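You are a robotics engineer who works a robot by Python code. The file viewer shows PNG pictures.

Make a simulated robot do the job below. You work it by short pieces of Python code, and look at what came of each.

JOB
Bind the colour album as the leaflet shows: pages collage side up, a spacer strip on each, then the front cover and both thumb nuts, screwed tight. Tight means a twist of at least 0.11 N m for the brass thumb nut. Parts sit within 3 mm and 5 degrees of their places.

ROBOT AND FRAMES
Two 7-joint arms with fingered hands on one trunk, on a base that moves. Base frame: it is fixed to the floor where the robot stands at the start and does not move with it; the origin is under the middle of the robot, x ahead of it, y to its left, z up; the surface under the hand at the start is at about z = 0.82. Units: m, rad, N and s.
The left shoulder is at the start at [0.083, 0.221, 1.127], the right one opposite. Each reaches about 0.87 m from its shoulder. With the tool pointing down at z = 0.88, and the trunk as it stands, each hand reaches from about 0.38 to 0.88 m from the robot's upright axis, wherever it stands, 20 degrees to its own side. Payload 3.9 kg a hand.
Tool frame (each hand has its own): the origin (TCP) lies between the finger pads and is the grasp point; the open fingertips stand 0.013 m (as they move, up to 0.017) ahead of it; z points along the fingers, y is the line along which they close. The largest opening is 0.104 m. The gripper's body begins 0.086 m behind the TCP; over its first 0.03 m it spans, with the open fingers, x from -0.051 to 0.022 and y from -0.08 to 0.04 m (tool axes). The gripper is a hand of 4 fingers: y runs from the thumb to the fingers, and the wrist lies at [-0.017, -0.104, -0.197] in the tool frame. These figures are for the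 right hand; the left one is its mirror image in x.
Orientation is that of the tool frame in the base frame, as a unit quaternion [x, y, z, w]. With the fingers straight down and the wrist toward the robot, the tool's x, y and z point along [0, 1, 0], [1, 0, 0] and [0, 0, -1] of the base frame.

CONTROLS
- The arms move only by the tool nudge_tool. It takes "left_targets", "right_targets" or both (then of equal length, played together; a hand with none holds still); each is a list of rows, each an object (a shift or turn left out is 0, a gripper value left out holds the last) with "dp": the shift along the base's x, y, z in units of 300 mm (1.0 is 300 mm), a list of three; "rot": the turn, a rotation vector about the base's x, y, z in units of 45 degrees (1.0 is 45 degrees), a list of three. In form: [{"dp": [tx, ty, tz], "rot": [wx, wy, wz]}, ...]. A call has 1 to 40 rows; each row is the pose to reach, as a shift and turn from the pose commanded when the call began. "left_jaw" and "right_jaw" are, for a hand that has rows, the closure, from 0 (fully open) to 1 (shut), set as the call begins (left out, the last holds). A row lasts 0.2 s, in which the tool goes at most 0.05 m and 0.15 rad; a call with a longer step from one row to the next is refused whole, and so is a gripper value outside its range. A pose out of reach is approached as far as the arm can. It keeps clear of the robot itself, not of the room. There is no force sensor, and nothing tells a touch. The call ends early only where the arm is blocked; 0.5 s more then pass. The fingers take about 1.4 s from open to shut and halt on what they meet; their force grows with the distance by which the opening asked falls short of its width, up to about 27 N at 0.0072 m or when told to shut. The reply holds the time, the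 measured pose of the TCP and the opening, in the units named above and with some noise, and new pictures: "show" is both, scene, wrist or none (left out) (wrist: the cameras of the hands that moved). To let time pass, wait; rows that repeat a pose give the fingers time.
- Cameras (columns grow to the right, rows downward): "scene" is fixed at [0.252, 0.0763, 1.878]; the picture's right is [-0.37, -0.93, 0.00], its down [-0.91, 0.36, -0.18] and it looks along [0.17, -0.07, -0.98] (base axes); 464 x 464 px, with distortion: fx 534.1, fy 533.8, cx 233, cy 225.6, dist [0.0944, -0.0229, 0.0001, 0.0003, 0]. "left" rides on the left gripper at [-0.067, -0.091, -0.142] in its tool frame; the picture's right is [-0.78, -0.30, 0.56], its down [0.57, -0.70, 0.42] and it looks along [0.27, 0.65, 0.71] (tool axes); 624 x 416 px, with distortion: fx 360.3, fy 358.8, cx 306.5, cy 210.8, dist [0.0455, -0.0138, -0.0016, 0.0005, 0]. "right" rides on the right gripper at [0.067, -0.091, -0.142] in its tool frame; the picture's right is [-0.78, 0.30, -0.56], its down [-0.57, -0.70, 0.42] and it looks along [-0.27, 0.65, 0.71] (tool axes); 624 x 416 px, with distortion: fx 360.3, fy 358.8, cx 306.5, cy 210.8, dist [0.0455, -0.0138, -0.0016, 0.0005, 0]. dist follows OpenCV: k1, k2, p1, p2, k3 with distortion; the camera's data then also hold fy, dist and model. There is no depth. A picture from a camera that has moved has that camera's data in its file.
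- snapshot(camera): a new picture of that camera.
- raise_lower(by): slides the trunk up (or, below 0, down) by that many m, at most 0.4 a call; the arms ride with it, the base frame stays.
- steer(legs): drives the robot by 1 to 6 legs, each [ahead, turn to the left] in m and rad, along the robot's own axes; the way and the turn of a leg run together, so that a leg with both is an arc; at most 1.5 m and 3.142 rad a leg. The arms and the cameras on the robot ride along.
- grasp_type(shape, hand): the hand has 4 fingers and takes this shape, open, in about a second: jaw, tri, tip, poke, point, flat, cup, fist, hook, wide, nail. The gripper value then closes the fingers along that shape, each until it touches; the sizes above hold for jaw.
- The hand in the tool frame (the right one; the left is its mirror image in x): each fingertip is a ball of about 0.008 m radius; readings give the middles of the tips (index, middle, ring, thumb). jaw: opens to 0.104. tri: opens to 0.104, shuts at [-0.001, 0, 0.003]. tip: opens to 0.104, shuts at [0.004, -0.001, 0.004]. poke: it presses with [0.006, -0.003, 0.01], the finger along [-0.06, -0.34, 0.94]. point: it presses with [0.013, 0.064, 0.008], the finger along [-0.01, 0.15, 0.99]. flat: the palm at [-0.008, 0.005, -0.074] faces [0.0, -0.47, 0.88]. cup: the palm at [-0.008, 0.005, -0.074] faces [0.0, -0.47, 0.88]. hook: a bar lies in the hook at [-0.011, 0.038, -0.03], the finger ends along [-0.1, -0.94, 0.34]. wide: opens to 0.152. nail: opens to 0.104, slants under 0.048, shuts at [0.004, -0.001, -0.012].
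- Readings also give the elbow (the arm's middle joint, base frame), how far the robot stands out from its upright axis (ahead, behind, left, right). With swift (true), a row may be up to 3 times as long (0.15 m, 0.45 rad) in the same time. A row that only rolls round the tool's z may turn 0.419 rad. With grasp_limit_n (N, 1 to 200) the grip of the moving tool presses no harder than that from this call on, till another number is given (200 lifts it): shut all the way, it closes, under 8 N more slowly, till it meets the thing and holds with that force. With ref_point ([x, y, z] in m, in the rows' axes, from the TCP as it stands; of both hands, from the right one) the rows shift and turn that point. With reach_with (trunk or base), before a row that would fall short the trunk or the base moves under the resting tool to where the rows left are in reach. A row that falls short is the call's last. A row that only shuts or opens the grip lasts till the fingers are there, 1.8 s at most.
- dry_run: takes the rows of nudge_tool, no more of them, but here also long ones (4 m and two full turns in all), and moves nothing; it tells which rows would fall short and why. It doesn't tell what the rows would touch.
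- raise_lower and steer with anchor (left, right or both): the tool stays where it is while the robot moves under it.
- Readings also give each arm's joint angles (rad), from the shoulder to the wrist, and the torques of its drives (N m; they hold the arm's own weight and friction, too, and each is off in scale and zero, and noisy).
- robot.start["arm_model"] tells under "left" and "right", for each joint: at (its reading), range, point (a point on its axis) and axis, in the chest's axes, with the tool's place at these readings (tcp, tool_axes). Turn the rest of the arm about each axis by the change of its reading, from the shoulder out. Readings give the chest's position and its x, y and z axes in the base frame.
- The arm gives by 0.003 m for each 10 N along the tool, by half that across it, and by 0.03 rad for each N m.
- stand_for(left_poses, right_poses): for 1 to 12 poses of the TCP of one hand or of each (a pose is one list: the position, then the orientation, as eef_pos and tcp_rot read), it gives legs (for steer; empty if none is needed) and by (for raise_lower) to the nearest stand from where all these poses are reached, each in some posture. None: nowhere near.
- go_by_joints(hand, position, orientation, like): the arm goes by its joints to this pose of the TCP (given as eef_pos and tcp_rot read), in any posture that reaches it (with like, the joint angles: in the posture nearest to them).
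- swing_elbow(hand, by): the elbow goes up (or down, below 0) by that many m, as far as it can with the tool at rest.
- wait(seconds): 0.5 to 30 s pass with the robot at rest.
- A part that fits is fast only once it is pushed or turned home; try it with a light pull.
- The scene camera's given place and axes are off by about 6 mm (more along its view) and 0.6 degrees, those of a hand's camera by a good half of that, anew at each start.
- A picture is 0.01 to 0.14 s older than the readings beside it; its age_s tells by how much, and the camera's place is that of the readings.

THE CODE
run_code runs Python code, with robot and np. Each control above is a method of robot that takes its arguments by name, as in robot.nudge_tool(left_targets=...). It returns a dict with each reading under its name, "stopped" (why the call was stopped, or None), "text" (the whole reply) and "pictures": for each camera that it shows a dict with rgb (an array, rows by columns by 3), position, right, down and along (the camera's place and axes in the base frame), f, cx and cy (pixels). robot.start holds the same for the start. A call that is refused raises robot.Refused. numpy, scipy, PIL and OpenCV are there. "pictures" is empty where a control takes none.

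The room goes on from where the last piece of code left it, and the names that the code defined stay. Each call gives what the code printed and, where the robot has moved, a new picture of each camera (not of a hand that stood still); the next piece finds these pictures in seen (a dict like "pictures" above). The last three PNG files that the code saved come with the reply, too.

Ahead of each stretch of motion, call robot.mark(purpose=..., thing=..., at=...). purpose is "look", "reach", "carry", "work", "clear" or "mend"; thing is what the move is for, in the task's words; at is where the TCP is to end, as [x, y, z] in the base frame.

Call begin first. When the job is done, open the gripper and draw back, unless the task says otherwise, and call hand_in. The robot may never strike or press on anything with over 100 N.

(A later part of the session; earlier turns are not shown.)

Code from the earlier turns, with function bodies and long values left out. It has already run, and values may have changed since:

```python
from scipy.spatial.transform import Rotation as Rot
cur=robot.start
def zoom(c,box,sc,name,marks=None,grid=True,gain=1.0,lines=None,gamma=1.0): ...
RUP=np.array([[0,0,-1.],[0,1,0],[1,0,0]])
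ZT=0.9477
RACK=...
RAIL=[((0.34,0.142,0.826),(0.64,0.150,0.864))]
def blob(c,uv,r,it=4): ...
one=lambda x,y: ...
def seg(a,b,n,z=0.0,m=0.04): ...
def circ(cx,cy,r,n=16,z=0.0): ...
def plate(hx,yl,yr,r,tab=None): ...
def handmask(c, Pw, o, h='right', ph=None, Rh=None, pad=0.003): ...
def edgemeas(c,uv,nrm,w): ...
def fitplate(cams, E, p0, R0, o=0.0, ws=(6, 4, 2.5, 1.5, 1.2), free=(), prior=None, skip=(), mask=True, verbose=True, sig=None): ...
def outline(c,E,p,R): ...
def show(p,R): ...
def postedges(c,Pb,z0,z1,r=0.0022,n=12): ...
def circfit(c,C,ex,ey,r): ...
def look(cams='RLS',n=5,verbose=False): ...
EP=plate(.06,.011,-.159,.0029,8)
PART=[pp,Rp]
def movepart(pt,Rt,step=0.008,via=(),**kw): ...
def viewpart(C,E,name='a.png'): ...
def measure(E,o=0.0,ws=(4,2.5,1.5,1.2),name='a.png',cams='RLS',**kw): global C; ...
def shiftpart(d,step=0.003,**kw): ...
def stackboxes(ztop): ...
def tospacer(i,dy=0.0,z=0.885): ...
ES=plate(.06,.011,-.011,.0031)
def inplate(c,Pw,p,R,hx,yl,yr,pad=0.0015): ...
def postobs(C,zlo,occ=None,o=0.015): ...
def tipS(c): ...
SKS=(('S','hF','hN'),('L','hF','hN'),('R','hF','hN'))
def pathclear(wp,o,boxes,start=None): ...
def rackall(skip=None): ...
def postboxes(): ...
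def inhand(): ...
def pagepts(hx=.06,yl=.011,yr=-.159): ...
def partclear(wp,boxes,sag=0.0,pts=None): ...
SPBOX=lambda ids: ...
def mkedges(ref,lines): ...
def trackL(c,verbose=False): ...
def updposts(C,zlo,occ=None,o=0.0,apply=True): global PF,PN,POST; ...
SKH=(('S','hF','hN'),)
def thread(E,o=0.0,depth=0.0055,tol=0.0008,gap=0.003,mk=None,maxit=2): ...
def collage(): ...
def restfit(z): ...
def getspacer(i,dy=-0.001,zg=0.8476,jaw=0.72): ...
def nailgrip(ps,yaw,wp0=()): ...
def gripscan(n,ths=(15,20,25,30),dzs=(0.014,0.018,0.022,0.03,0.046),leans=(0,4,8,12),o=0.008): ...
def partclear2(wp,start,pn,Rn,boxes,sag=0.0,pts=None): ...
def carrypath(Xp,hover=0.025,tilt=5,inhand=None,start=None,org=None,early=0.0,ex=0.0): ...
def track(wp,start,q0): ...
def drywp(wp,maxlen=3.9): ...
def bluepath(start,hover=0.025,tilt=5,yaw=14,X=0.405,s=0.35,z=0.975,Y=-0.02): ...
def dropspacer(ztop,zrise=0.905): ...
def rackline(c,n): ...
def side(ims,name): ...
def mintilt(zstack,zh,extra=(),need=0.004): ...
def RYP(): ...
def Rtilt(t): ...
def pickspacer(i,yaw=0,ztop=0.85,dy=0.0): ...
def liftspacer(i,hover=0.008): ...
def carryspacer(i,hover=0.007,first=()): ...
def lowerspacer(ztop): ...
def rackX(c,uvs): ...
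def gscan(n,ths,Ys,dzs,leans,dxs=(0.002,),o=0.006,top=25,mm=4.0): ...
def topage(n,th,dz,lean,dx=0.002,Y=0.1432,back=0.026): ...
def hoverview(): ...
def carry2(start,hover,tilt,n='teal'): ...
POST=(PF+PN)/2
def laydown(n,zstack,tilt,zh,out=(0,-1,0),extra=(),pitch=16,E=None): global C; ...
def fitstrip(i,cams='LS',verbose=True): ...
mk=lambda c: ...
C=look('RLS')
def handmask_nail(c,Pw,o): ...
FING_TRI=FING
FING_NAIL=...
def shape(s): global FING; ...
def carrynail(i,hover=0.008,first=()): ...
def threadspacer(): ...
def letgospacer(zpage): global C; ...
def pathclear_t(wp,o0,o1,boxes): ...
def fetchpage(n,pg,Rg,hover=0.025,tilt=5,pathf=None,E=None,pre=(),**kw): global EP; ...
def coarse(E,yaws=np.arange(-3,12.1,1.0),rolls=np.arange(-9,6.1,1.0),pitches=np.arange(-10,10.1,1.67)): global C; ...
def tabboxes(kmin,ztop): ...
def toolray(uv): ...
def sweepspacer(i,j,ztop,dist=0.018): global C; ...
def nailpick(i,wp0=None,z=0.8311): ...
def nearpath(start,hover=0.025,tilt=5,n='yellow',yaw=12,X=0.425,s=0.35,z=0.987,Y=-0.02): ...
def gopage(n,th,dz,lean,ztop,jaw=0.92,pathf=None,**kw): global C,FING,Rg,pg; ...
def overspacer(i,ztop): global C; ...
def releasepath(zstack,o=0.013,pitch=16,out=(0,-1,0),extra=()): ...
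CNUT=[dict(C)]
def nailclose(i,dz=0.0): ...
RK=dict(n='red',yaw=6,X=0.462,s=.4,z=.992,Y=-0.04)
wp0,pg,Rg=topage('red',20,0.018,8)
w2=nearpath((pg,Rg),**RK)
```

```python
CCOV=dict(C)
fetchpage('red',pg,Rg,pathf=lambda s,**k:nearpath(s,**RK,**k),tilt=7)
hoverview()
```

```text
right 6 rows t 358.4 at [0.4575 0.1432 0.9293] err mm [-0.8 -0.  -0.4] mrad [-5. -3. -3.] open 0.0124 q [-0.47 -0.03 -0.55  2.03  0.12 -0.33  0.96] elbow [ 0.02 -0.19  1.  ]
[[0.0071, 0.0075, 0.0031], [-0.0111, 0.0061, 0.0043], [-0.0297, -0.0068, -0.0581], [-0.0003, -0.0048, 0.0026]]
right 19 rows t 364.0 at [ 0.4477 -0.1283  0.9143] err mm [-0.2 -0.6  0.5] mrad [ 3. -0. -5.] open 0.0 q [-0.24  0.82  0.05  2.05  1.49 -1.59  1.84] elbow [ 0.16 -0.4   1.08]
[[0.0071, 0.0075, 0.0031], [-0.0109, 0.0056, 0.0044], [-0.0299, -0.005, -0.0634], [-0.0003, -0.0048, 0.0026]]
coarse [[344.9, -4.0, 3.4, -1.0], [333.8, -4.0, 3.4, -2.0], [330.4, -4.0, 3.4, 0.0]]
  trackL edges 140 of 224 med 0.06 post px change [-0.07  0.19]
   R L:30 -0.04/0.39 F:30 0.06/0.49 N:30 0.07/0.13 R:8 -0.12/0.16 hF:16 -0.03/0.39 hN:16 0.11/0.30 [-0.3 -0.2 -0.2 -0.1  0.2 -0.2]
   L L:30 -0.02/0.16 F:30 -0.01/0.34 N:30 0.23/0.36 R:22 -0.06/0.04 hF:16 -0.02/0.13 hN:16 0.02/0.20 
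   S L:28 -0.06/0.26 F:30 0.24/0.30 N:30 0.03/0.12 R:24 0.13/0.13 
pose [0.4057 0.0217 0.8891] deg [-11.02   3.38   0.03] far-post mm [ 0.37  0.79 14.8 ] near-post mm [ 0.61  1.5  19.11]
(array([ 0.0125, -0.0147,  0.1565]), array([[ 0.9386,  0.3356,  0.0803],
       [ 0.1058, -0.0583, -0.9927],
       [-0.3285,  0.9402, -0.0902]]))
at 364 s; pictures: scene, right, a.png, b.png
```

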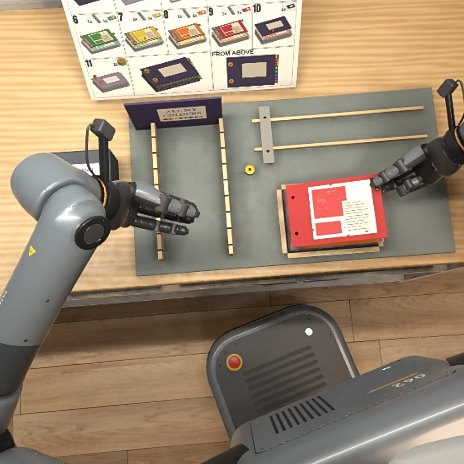

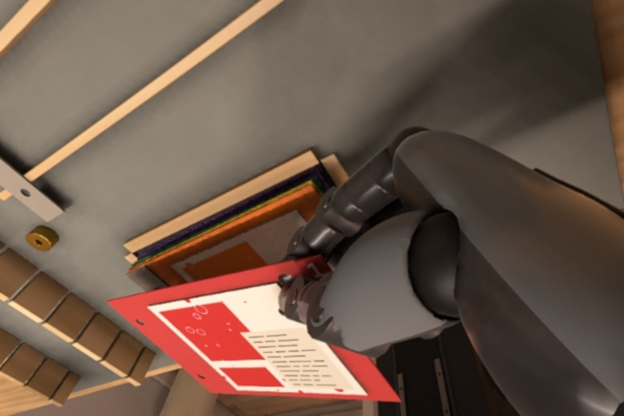

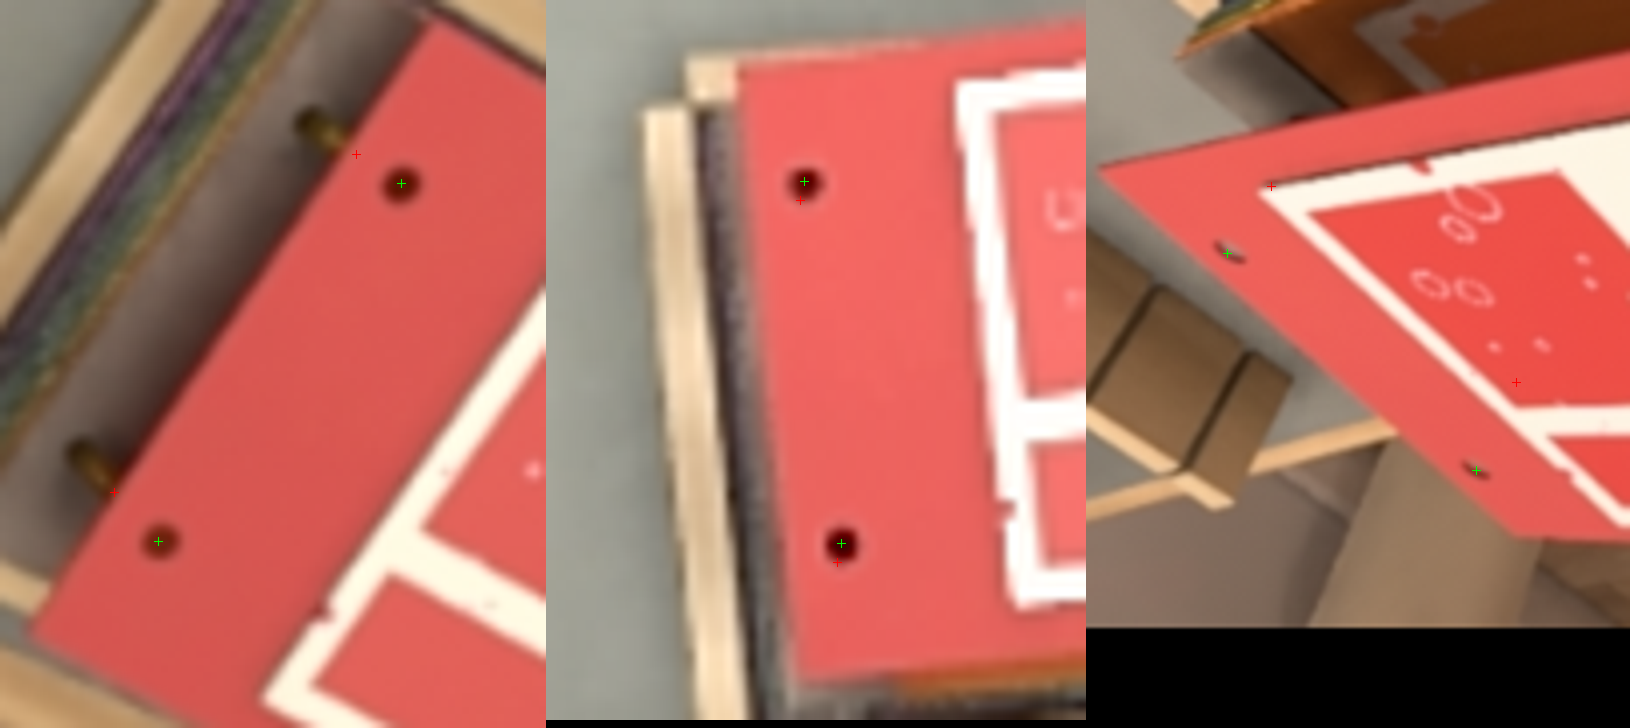

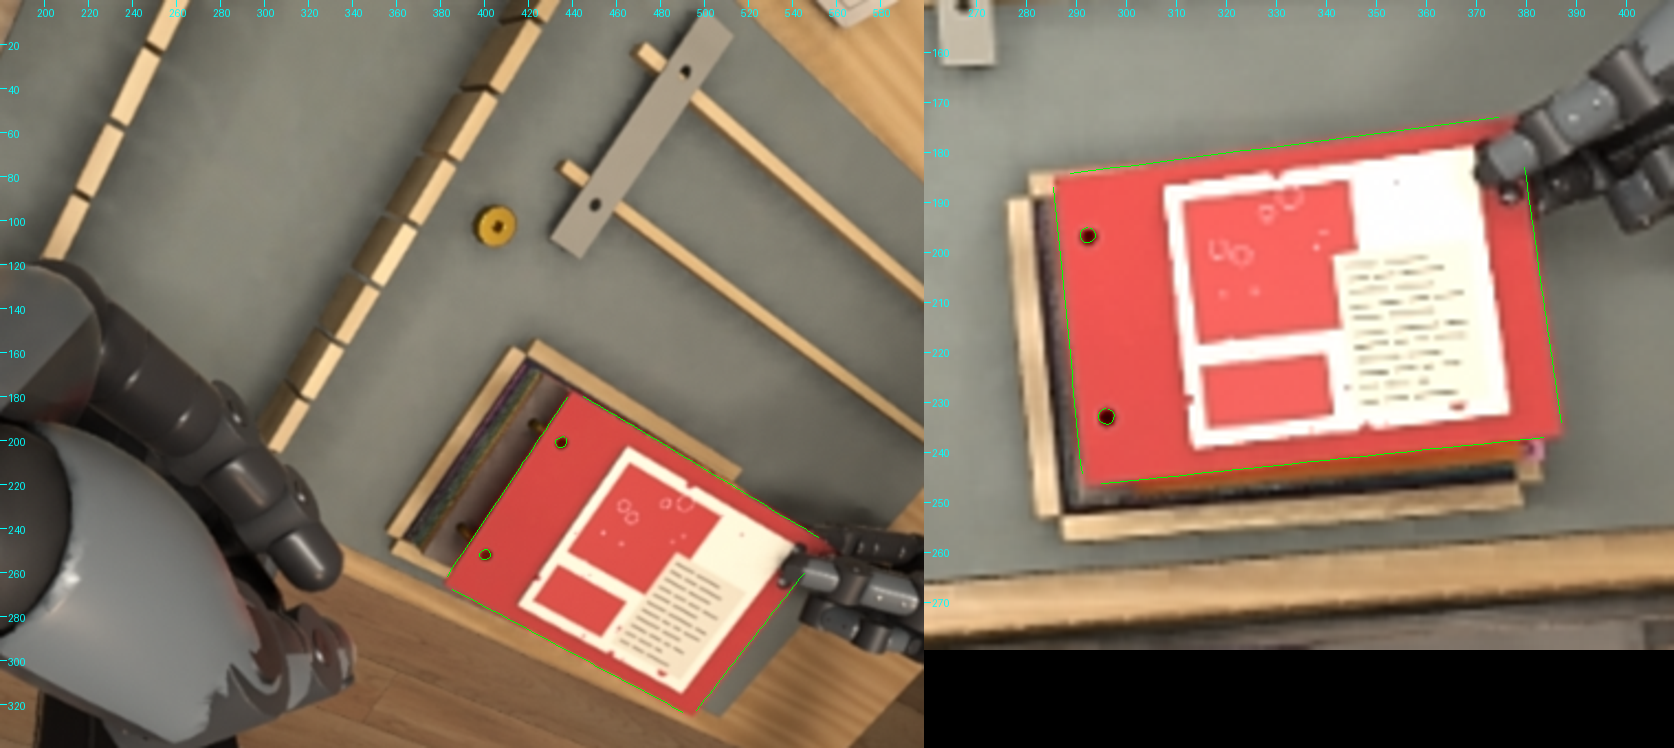

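```python
ZS=0.8583;ex=tabboxes(2,ZS-0.002);t=mintilt(ZS,0.866,ex,need=0.003);print(t)
movepart(POST+[0,0,.0045],Rtilt(max(t,8.5)))
measure(EP,skip=SKH,name=None);print(inhand()[0],cur['right_fingertips'])
thread(EP)
```

```text
11.5
right 3 rows t 365.0 at [ 0.447  -0.1279  0.9058] err mm [-0.4  0.3  0.7] mrad [ 1.  1. -1.] open 0.0 q [-0.26  0.81  0.04  2.06  1.44 -1.54  1.79] elbow [ 0.16 -0.4   1.07]
  trackL edges 138 of 224 med 0.05 post px change [-0.1   0.01]
   R L:30 0.03/0.15 F:30 -0.02/0.41 N:30 0.01/0.12 R:6 -1.30/0.07 hF:16 0.17/0.57 hN:16 -0.44/0.80 [-0.7  0.2 -0.2 -0.5 -1.1  0.3]
   L L:30 0.03/0.10 F:23 -1.29/0.61 N:30 0.08/0.30 R:22 -0.07/0.06 hF:14 0.07/0.08 hN:16 -0.17/0.44 
   S L:28 -0.37/0.36 F:30 0.15/0.23 N:28 -0.21/0.28 R:22 0.25/0.18 
pose [0.4038 0.0204 0.8756] deg [-11.71   0.61   0.81] far-post mm [-1.47  0.2   2.95] near-post mm [-1.34 -0.36  4.  ]
[ 0.0117 -0.0136  0.1564] [[0.0071, 0.0075, 0.0031], [-0.0109, 0.0056, 0.0044], [-0.0299, -0.005, -0.0634], [-0.0003, -0.0048, 0.0026]]
right 2 rows t 365.6 at [ 0.449  -0.1267  0.9054] err mm [0.2 1.4 0.8] mrad [1. 0. 1.] open 0.0 q [-0.26  0.81  0.04  2.06  1.44 -1.54  1.79] elbow [ 0.16 -0.41  1.07]
  trackL edges 138 of 224 med 0.05 post px change [-0.09  0.01]
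   R L:30 -0.01/0.12 F:30 -0.07/0.43 N:30 0.00/0.13 R:9 -0.11/0.03 hF:16 0.22/0.60 hN:16 -1.29/0.77 [-0.5 -0.3  0.5  0.5 -0.2 -0.1]
   L L:30 -0.00/0.13 F:30 -0.14/0.27 N:30 0.12/0.29 R:22 -0.01/0.04 hF:16 0.24/0.17 hN:13 0.20/0.14 
   S L:26 -0.17/0.39 F:30 0.23/0.36 N:30 -0.08/0.19 R:23 0.08/0.23 
pose [0.4053 0.021  0.8762] deg [-11.6    0.46   0.66] far-post mm [0.01 0.68 3.61] near-post mm [0.14 0.29 4.45]
right 5 rows t 367.0 at [ 0.4487 -0.127   0.8962] err mm [-0.1  1.4  1.1] mrad [ 1.  1. -1.] open 0.0 q [-0.25  0.8   0.02  2.04  1.42 -1.53  1.78] elbow [ 0.16 -0.4   1.07]
  expect z -5.5 [4.78, 11.26, 4.99, 3.07, 0.03, 0.33, -0.03]
  trackL edges 140 of 224 med 0.05 post px change [-0.09  0.2 ]
   R L:30 -0.01/0.31 F:30 -0.02/0.21 N:30 0.00/0.13 R:4 -0.68/0.04 [-0.3  0.7 -0.2 -1.6  0.  -0.2]
   L L:30 0.03/0.06 F:29 -0.05/0.65 N:30 0.11/0.38 R:22 -0.08/0.04 
   S L:25 -0.54/0.36 F:30 0.13/0.23 N:30 -0.00/0.21 R:19 0.36/0.21 
pose [0.4059 0.0204 0.8654] deg [-11.68   0.58   0.78] far-post mm [ 0.63  0.14 -7.23] near-post mm [ 0.75 -0.39 -6.22]
at 367 s; pictures: scene, right, a.png
```

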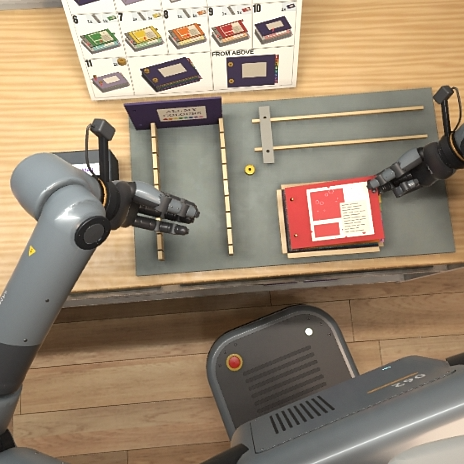

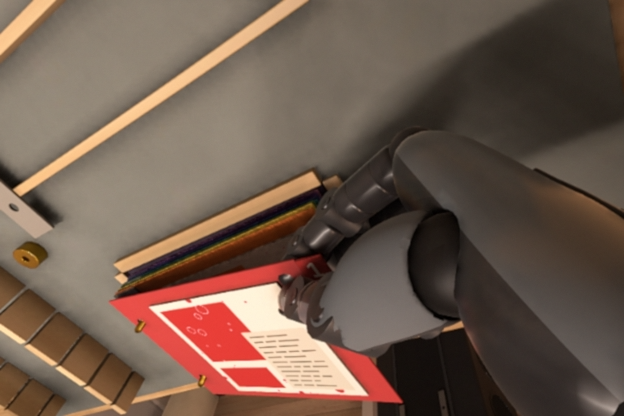

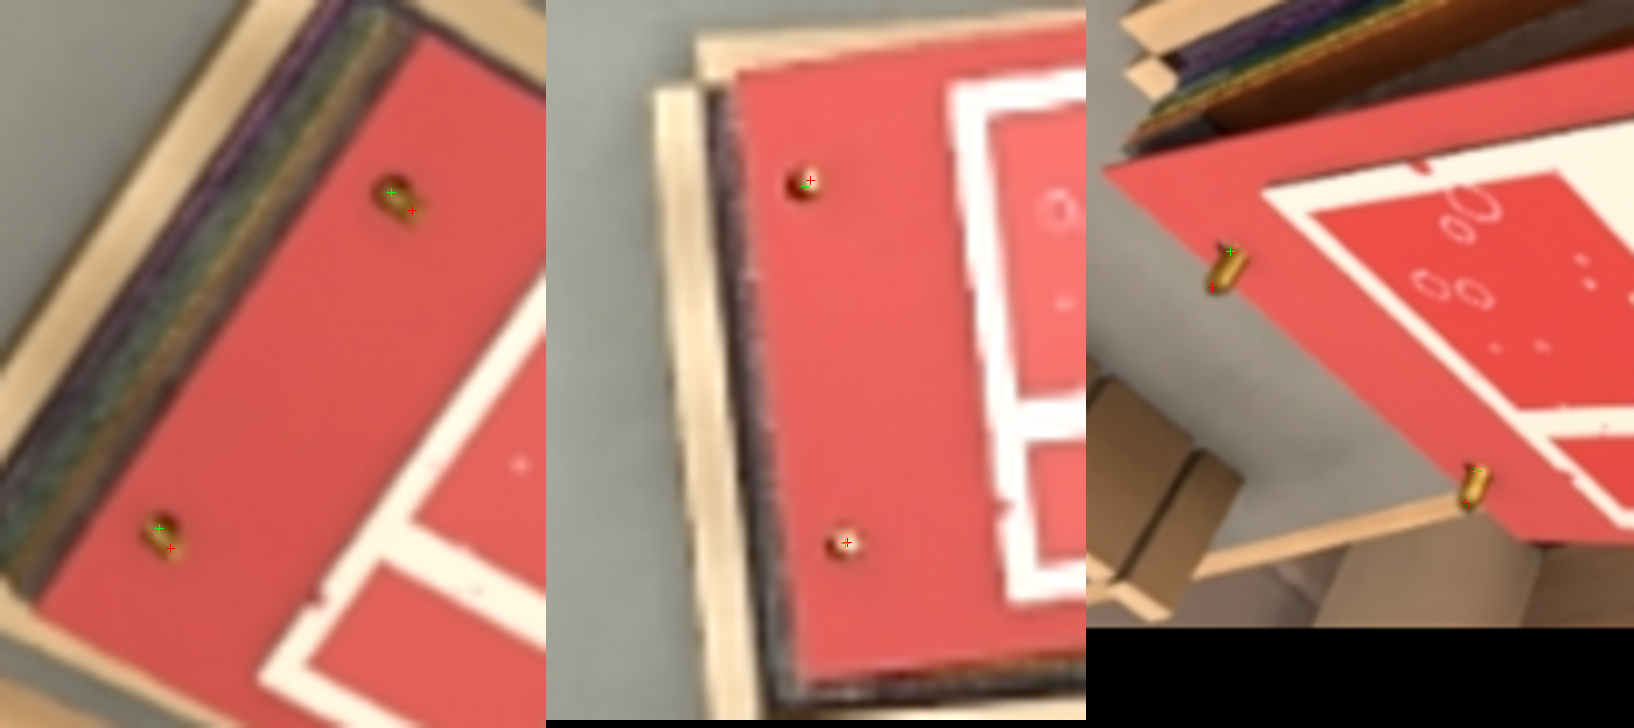

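```python
t=mintilt(ZS,ZS+0.0052,ex,need=0.003);print(t)
laydown('red page',ZS,t,ZS+0.0052,extra=ex,out=(0.0,-1,0))
restfit(ZS+0.0016);
```

```text
12.0
  clearance (np.float64(0.004002041666439995), np.str_('m'))
right 2 rows t 367.8 at [ 0.4464 -0.1275  0.8948] err mm [-0.2  1.4  0.3] mrad [ 0.  0. -0.] open 0.0 q [-0.27  0.8   0.02  2.06  1.4  -1.52  1.78] elbow [ 0.15 -0.4   1.07]
  lay-down z 0.8945 -> 0.8875 0.8775 clear mid (np.float64(0.005179322231051385), np.str_('m')) end (np.float64(0.011330684308977008), np.str_('i'))
right 13 rows t 372.4 at [ 0.4464 -0.1865  0.8913] err mm [-0.2  1.4 -0.2] mrad [-2.  4.  0.] open 0.0161 q [-0.36  0.92  0.05  2.15  1.23 -1.53  1.83] elbow [ 0.14 -0.43  1.1 ]
  trackL edges 139 of 224 med 0.05 post px change [-0.07  0.25]
resting page: centre off [  1.6   0.5 858.8] deg [-0.2  0.2  0.7]
at 372 s; pictures: scene, right, a.png
```

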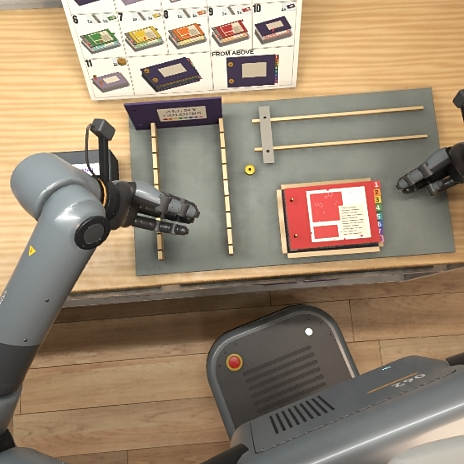

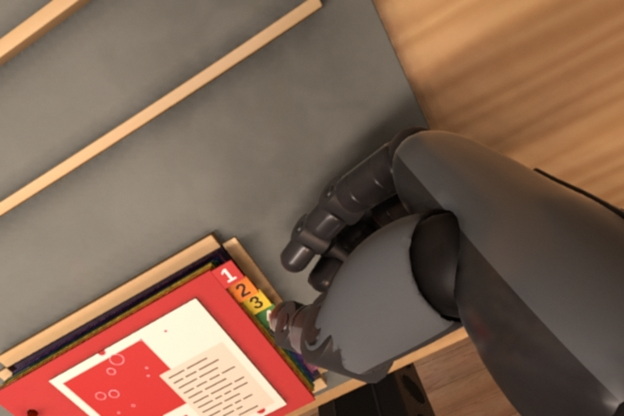

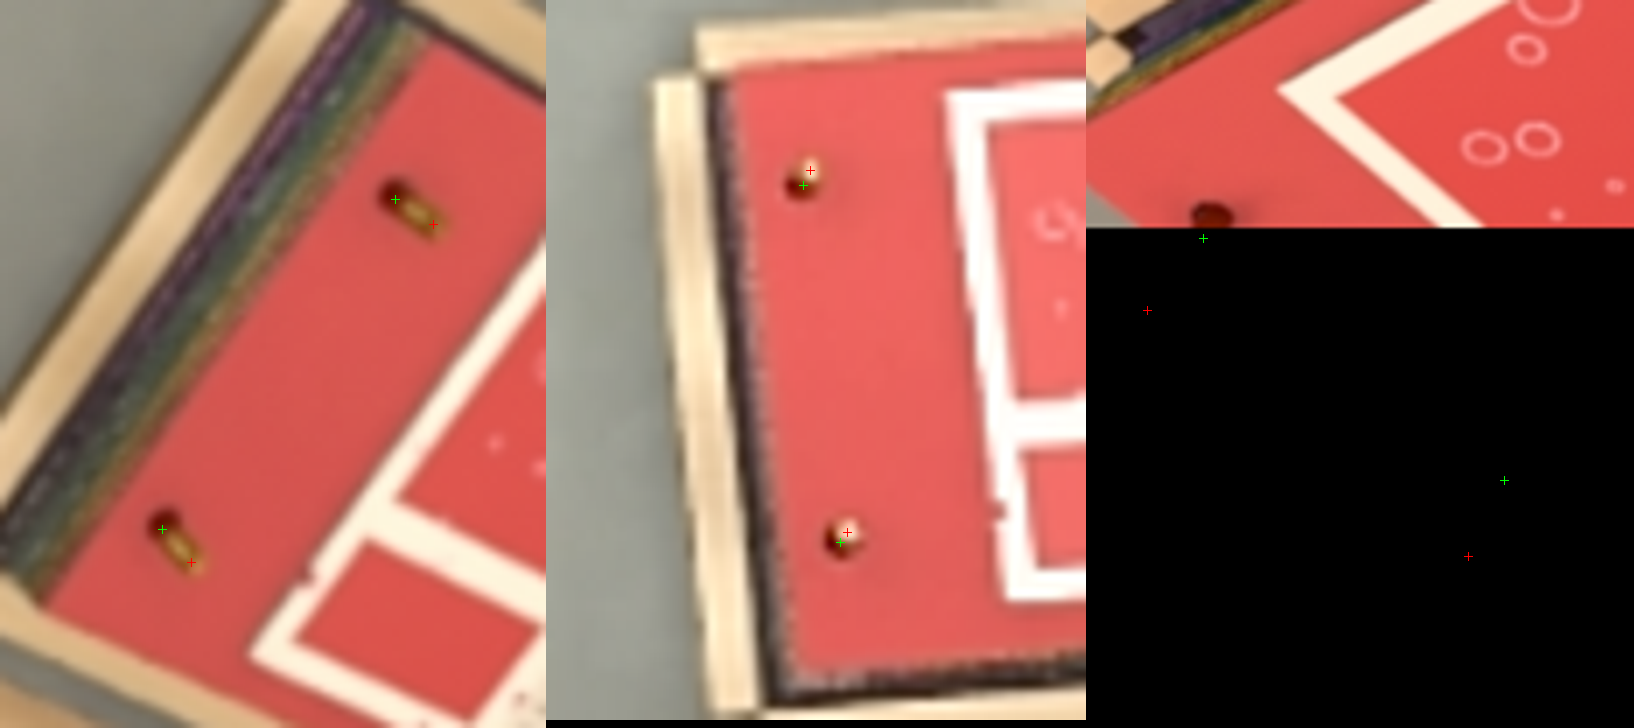

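```python
overspacer(1,0.863)
CNUT.append(dict(C))
try:
    nailpick(1,z=0.8306)
except RuntimeError as e:
    print(e);raise
CNUT.append(dict(C))
if abs(inhand()[0][2]+0.007)<0.004: carrynail(1)
```

```text
path (np.float64(19.9), 'm', 4, 22)
right 22 rows t 377.4 at [0.5896 0.0564 0.8718] err mm [ 0.8  0.4 -0.2] mrad [ 0. -6.  0.] open 0.0161 q [ 0.54  0.73 -0.71  1.66  1.16 -1.01 -0.46] elbow [ 0.34 -0.3   1.1 ]
1 [0.5842 0.0556 0.8396] -0.021914824645198835 was [0.5841 0.0555 0.8393]
right 9 rows t 380.5 at [0.588  0.0557 0.8301] err mm [-0.9 -0.2 -0.5] mrad [-2. -2.  0.] open 0.0285 q [ 0.52  0.68 -0.74  1.56  1.15 -0.94 -0.53] elbow [ 0.33 -0.29  1.08]
   [[-0.0017, 0.0223, 0.0024], [-0.0013, -0.0228, 0.0041]]
   [[0.0071, 0.0138, -0.012], [-0.0001, -0.0185, -0.0126]] [[-0.0007, 0.0151, 0.0052], [0.0013, -0.0179, 0.0058]]
   [[0.0082, 0.012, -0.0115], [-0.0001, -0.0185, -0.0126]]
  trackL edges 101 of 224 med 0.05 post px change [-0.09  0.27]
   R L:12 0.01/0.12 N:8 0.12/0.20 R:13 0.04/0.09 hN:16 0.55/0.40 [-0.3  0.1 -0.2 -0.1 -0.4  0. ]
   L L:16 -0.02/0.24 N:8 0.04/0.12 R:13 -0.01/0.09 hN:16 0.06/0.13 
   S L:12 0.08/0.17 N:8 -0.09/0.06 R:13 0.05/0.32 hN:16 -0.03/0.11 
pose [0.5847 0.055  0.8551] deg [-0.13 -1.56  4.51] far-post mm [179.33  37.07 -16.15] near-post mm [179.69  31.91 -17.85]
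  in hand [ 0.0036 -0.0015 -0.008 ]
right 10 rows t 385.7 at [0.4092 0.0208 0.8718] err mm [ 0.1 -0.4  0.3] mrad [-4.  1. -0.] open 0.0129 q [ 0.06  0.92 -0.72  2.29  0.76 -0.97 -0.06] elbow [ 0.23 -0.39  1.09]
   [[0.0082, 0.012, -0.0115], [-0.0107, -0.0038, -0.0502], [-0.0298, -0.0067, -0.0571], [-0.0001, -0.0185, -0.0126]]
  trackL edges 126 of 224 med 0.08 post px change [-0.11  0.12]
   R L:11 -0.00/0.15 N:8 -0.07/0.54 R:13 0.03/0.22 hN:16 0.50/0.48 [ 0.6  0.4  0.2 -0.5  0.7 -0.3]
   L L:18 -0.03/0.40 F:8 -0.03/0.04 N:8 0.19/0.05 R:6 -0.08/0.27 hN:16 -0.15/0.24 
   S L:12 0.02/0.09 N:8 -0.06/0.12 R:13 0.02/0.11 hN:13 0.02/0.50 
pose [0.4054 0.0195 0.8803] deg [-0.03  0.34 -0.01] far-post mm [ 0.19 -1.24  7.84] near-post mm [ 0.31 -0.88  8.45]
  in hand [ 0.0036 -0.0023 -0.0084]
at 386 s; pictures: scene, right, c.png, a.png, b.png
```

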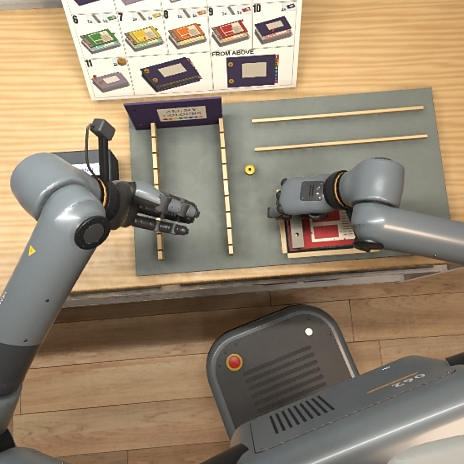

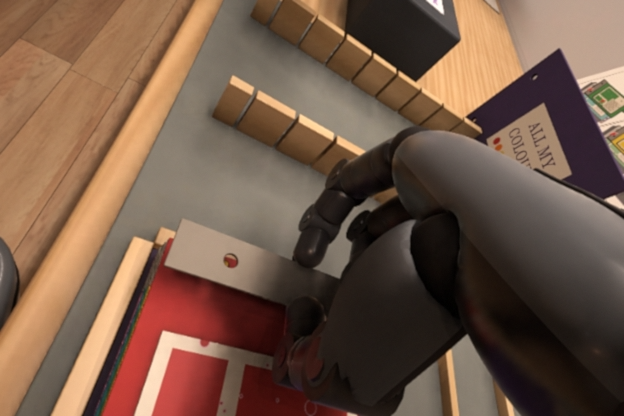

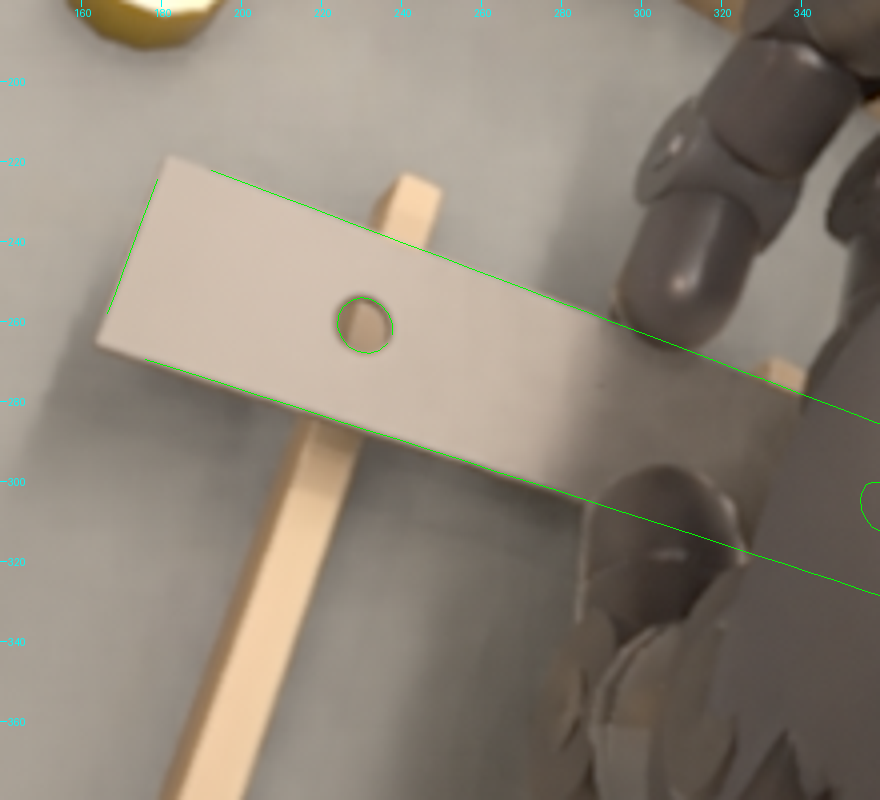

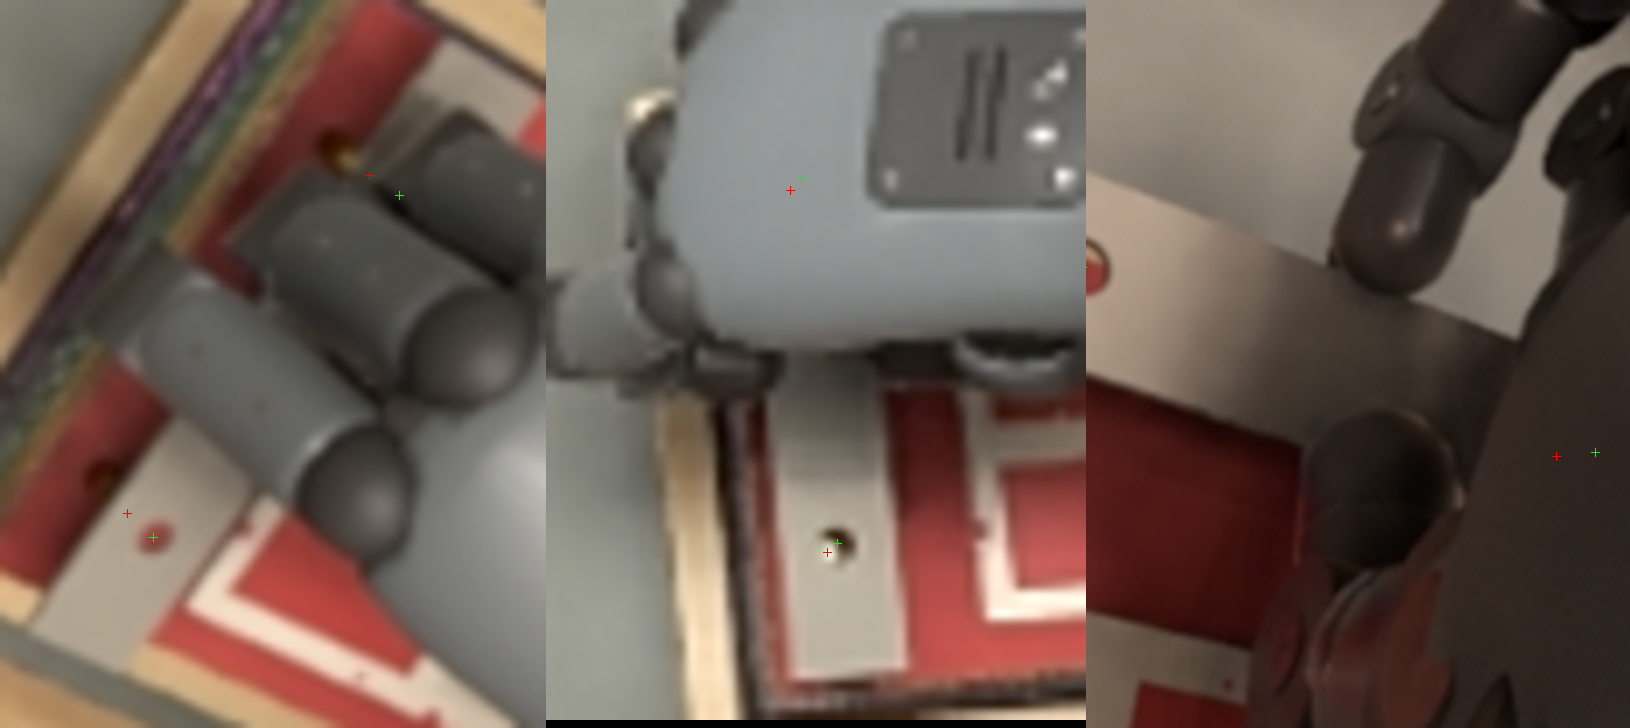

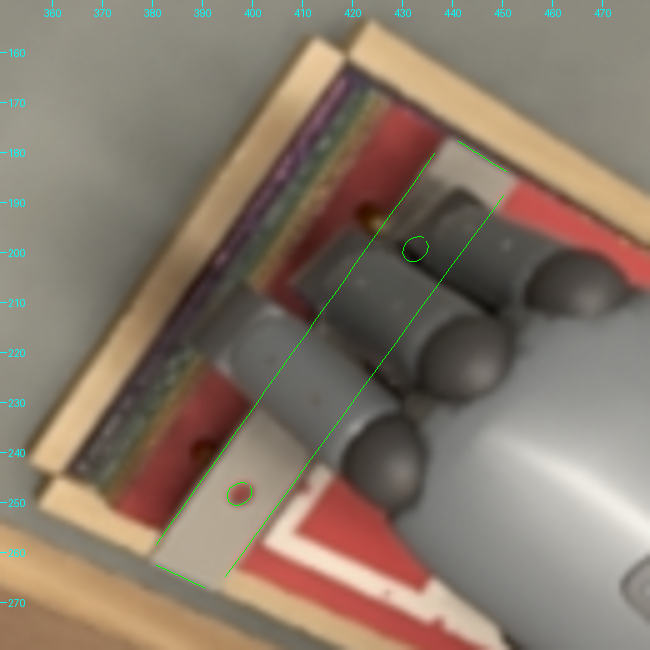

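```python
threadspacer()
```

```text
right 2 rows t 386.4 at [0.4082 0.0228 0.8673] err mm [-0.7  0.5  0.4] mrad [-4. -1.  3.] open 0.0129 q [ 0.06  0.92 -0.73  2.28  0.74 -0.96 -0.08] elbow [ 0.23 -0.39  1.08]
  trackL edges 127 of 224 med 0.07 post px change [-0.15  0.17]
   R L:12 -0.03/0.12 N:8 -0.01/0.47 R:12 -0.01/0.20 [ 0.  -0.1  0.1  0.1  0.   0. ]
   L L:18 -0.20/0.28 F:8 -0.13/0.10 N:8 -0.16/0.08 R:9 -0.09/0.21 hN:16 -0.01/0.17 
   S L:12 0.13/0.09 N:8 -0.10/0.07 R:12 0.10/0.12 
pose [0.405  0.0207 0.8758] deg [-0.9   0.05  0.48] far-post mm [-0.22  0.36  3.53] near-post mm [-0.1   0.12  3.79]
right 4 rows t 387.5 at [0.4073 0.0233 0.8594] err mm [-1.7  1.1  0.4] mrad [-4. -1.  3.] open 0.0129 q [ 0.06  0.9  -0.74  2.26  0.73 -0.95 -0.08] elbow [ 0.23 -0.39  1.08]
   [[0.0082, 0.012, -0.0115], [-0.0107, -0.0038, -0.0502], [-0.0298, -0.0067, -0.0571], [-0.0001, -0.0185, -0.0126]] [6.4, 5.72, 4.19, 3.63, -1.04, 0.86, 0.03]
  trackL edges 126 of 224 med 0.08 post px change [-0.11  0.19]
   R L:11 -0.05/0.09 N:8 0.66/0.47 R:12 -0.04/0.12 [-0.2 -0.3  0.   0.3 -0.3  0.1]
   L L:18 -0.06/0.22 F:8 0.06/0.12 N:7 0.15/0.07 R:9 -0.18/0.25 
   S L:11 -0.07/0.31 N:6 -0.50/0.27 R:12 0.09/0.16 
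pose [0.405  0.0214 0.8674] deg [-0.53  0.23  0.53] far-post mm [-0.21  1.04 -4.98] near-post mm [-0.09  0.75 -4.5 ]
at 388 s; pictures: scene, right, a.png
```

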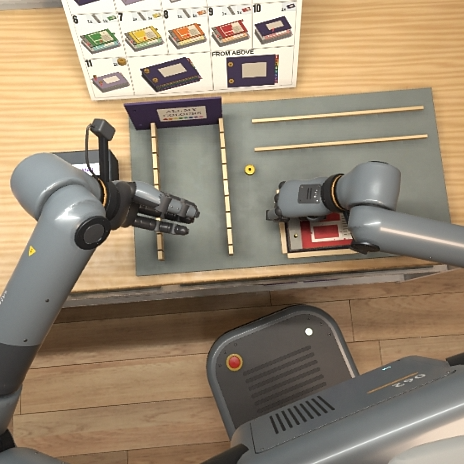

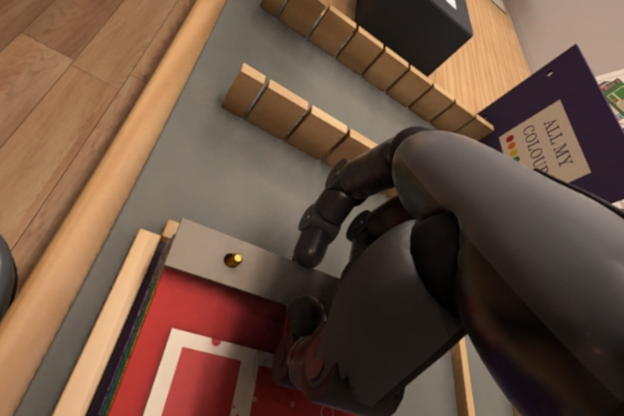

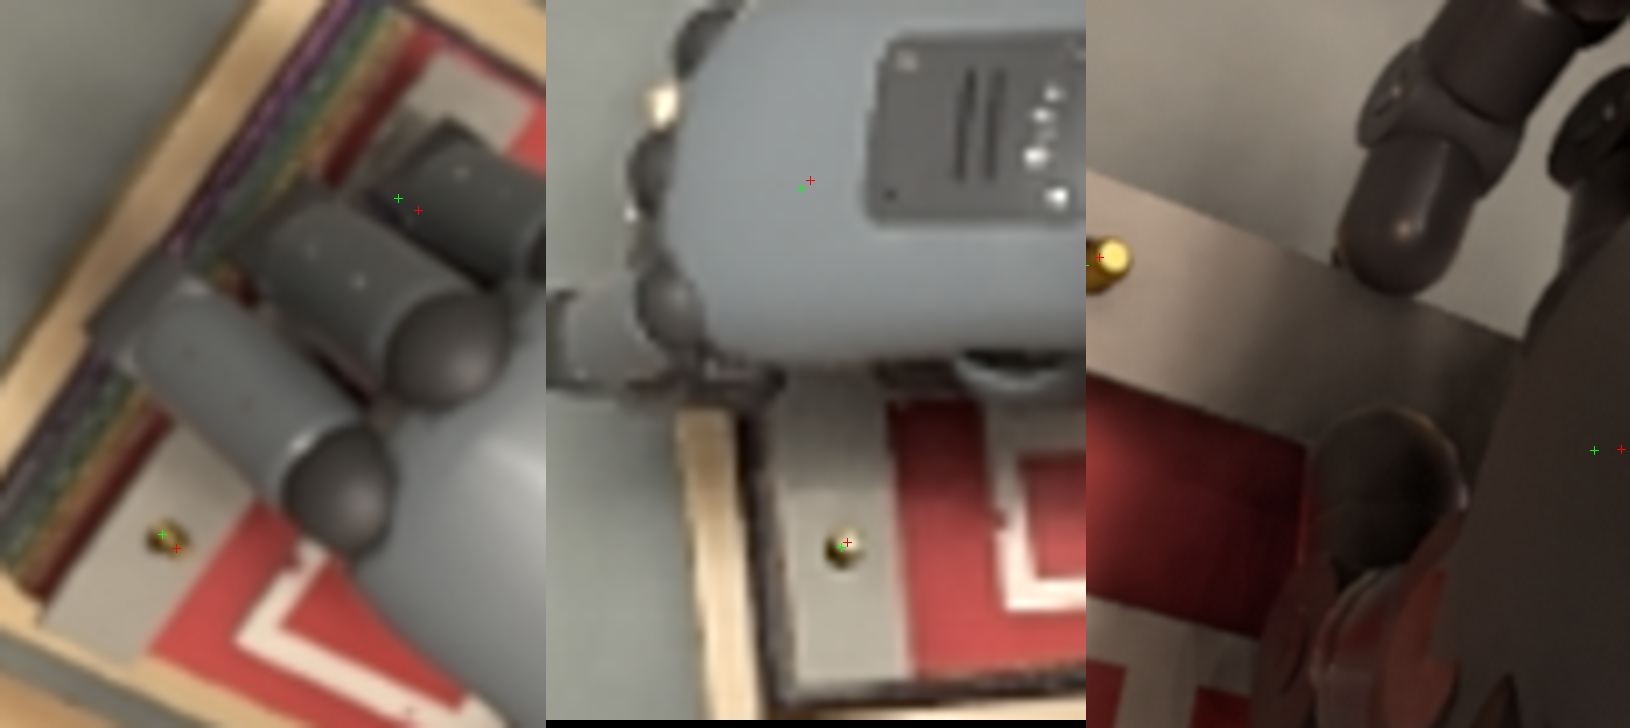

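```python
letgospacer(0.8595)
EC=plate(.063,.014,-.162,.0029)
p0=np.array([0.6185,0.3035,0.8893])
cams={'R':C['R'],'R2':CCOV['R'],'S':C['S']}
p,R,dc=fitplate(cams,EC,p0,RUP,0.03,ws=(6,4,2.5,1.5,1.2),mask=False,prior=[.003]*3+[.03]*3,skip=(('R','N','R'),('R2','N','R'),('S','N','F','hN')))
print(p,np.degrees(Rot.from_matrix(R@RUP.T).as_rotvec()));PCOV=(p,R)
side([zoom(C['R'],(450,20,624,220),4,None,gamma=.6,lines=outline(C['R'],EC,p,R)),zoom(CCOV['R'],(160,120,350,290),4.5,None,gamma=.6,lines=outline(CCOV['R'],EC,p,R))],'a.png')
```

```text
right 4 rows t 390.1 at [0.4098 0.0212 0.9   ] err mm [ 0.7 -1.   0. ] mrad [-4. -1.  3.] open 0.0312 q [ 0.08  0.95 -0.68  2.36  0.79 -1.02 -0.04] elbow [ 0.24 -0.4   1.09]
   R L:26 -1.00/0.22 F:26 0.21/0.46 hF:16 -0.70/0.32 hN:3 0.53/0.77 
   R2 L:30 0.07/0.15 F:30 -0.59/0.28 hF:16 -0.91/0.91 hN:14 -0.50/0.72 
   S L:30 -0.16/0.08 R:30 -0.08/0.20 hF:13 -0.03/0.25 
[0.6185 0.3036 0.8903] [ 0.3072 -0.4804  2.3112]
at 390 s; pictures: scene, right, b.png, a.png
```

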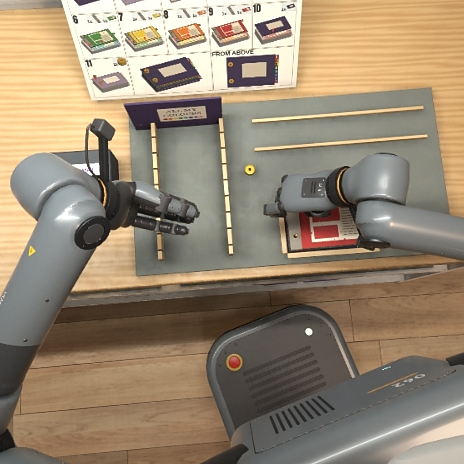

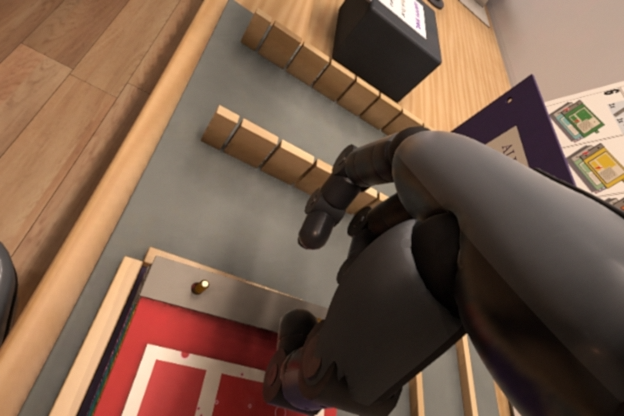

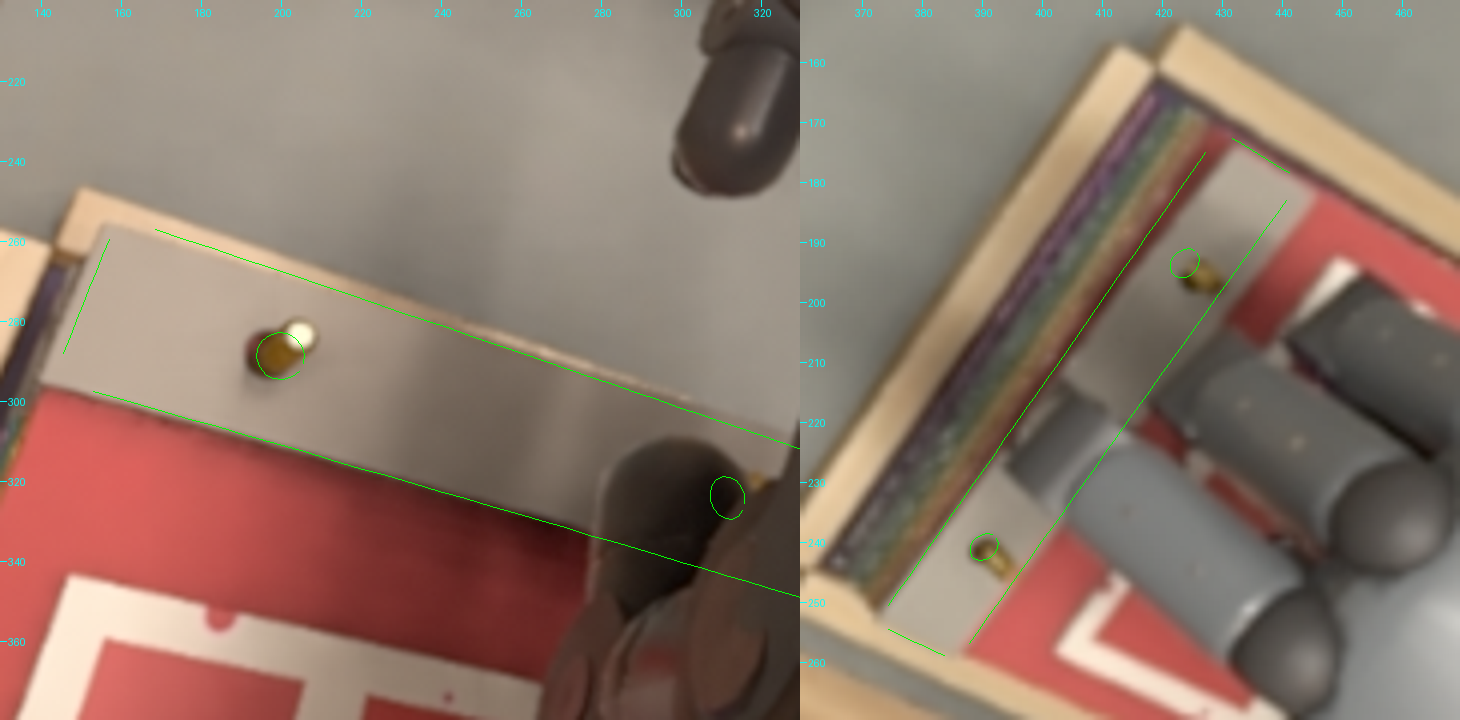

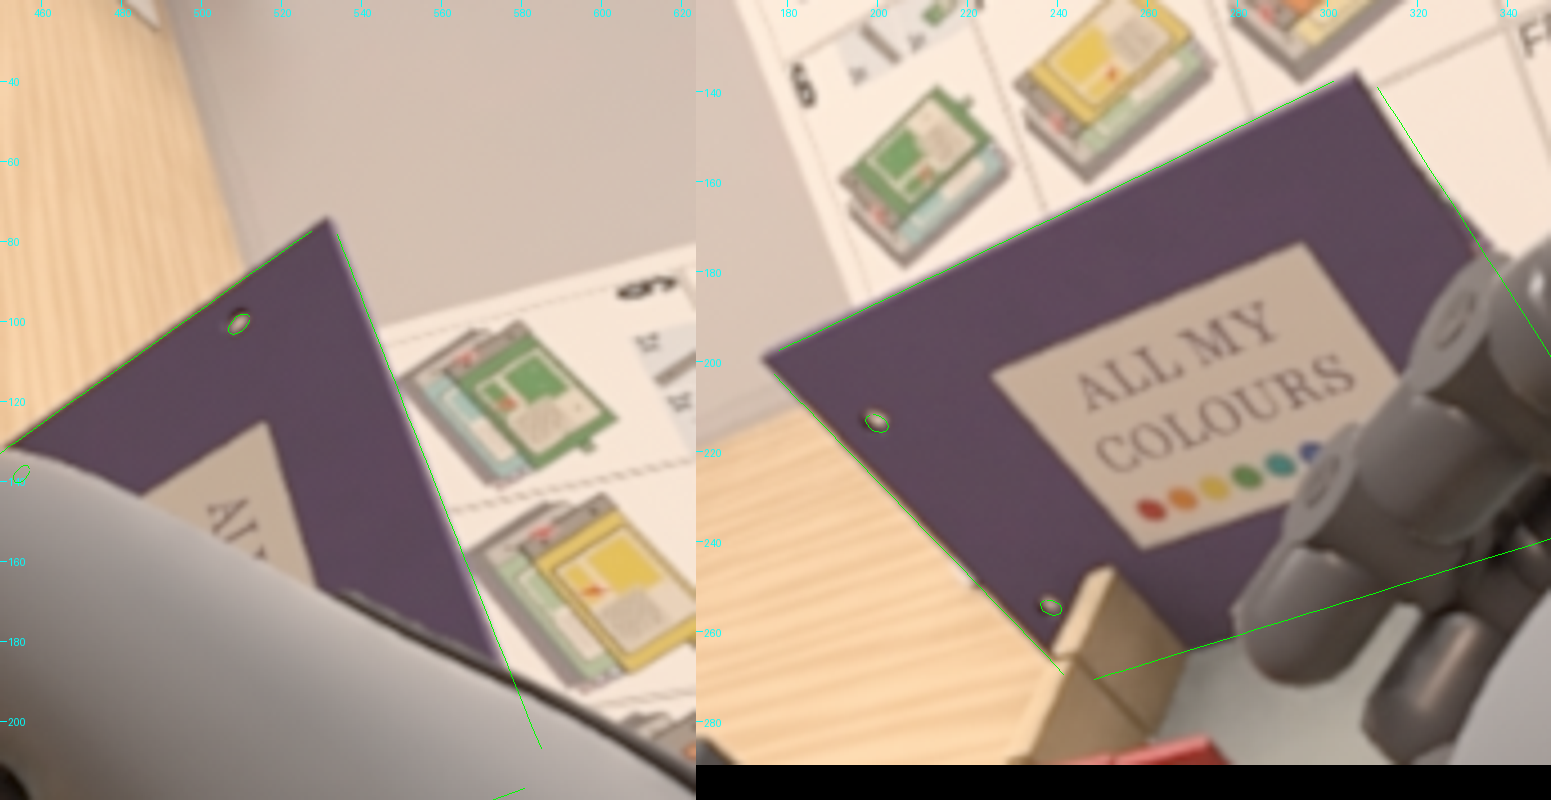

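```python
FING=FING_NAIL
PART[0],PART[1]=np.r_[POST[:2],0.864],RYP()@Rot.from_euler('y',np.radians(-3)).as_matrix()
measure(ES,o=0.03,ws=(4,2.5,1.5,1.2),skip=SKS,name=None,prior=[.002,.002,.005,.08,.08,.03])
side([zoom(C['L'],(400,160,460,220),12,None,gamma=.7),zoom(C['S'],(275,175,315,215),16,None,gamma=.8),zoom(C['R'],(130,240,330,350),3,None,gamma=.7,lines=outline(C['R'],ES,*PART))],'a.png')
```

```text
trackL edges 126 of 224 med 0.07 post px change [-0.11  0.2 ]
   R L:19 -0.02/0.12 N:8 -0.10/0.29 R:18 -0.01/0.11 [ 0.7 -0.2  0.4  0.4  1.3 -0.2]
   L L:25 0.08/0.27 F:8 -0.43/0.07 N:8 0.12/0.08 R:22 -0.05/0.41 
   S L:12 -0.34/0.26 N:8 -0.61/0.21 R:16 0.22/0.12 
pose [0.4047 0.0207 0.8643] deg [-2.09 -3.56  0.12] far-post mm [-0.64  0.18 -5.72] near-post mm [-0.39  0.3  -9.86]
at 390 s; pictures: a.png
```

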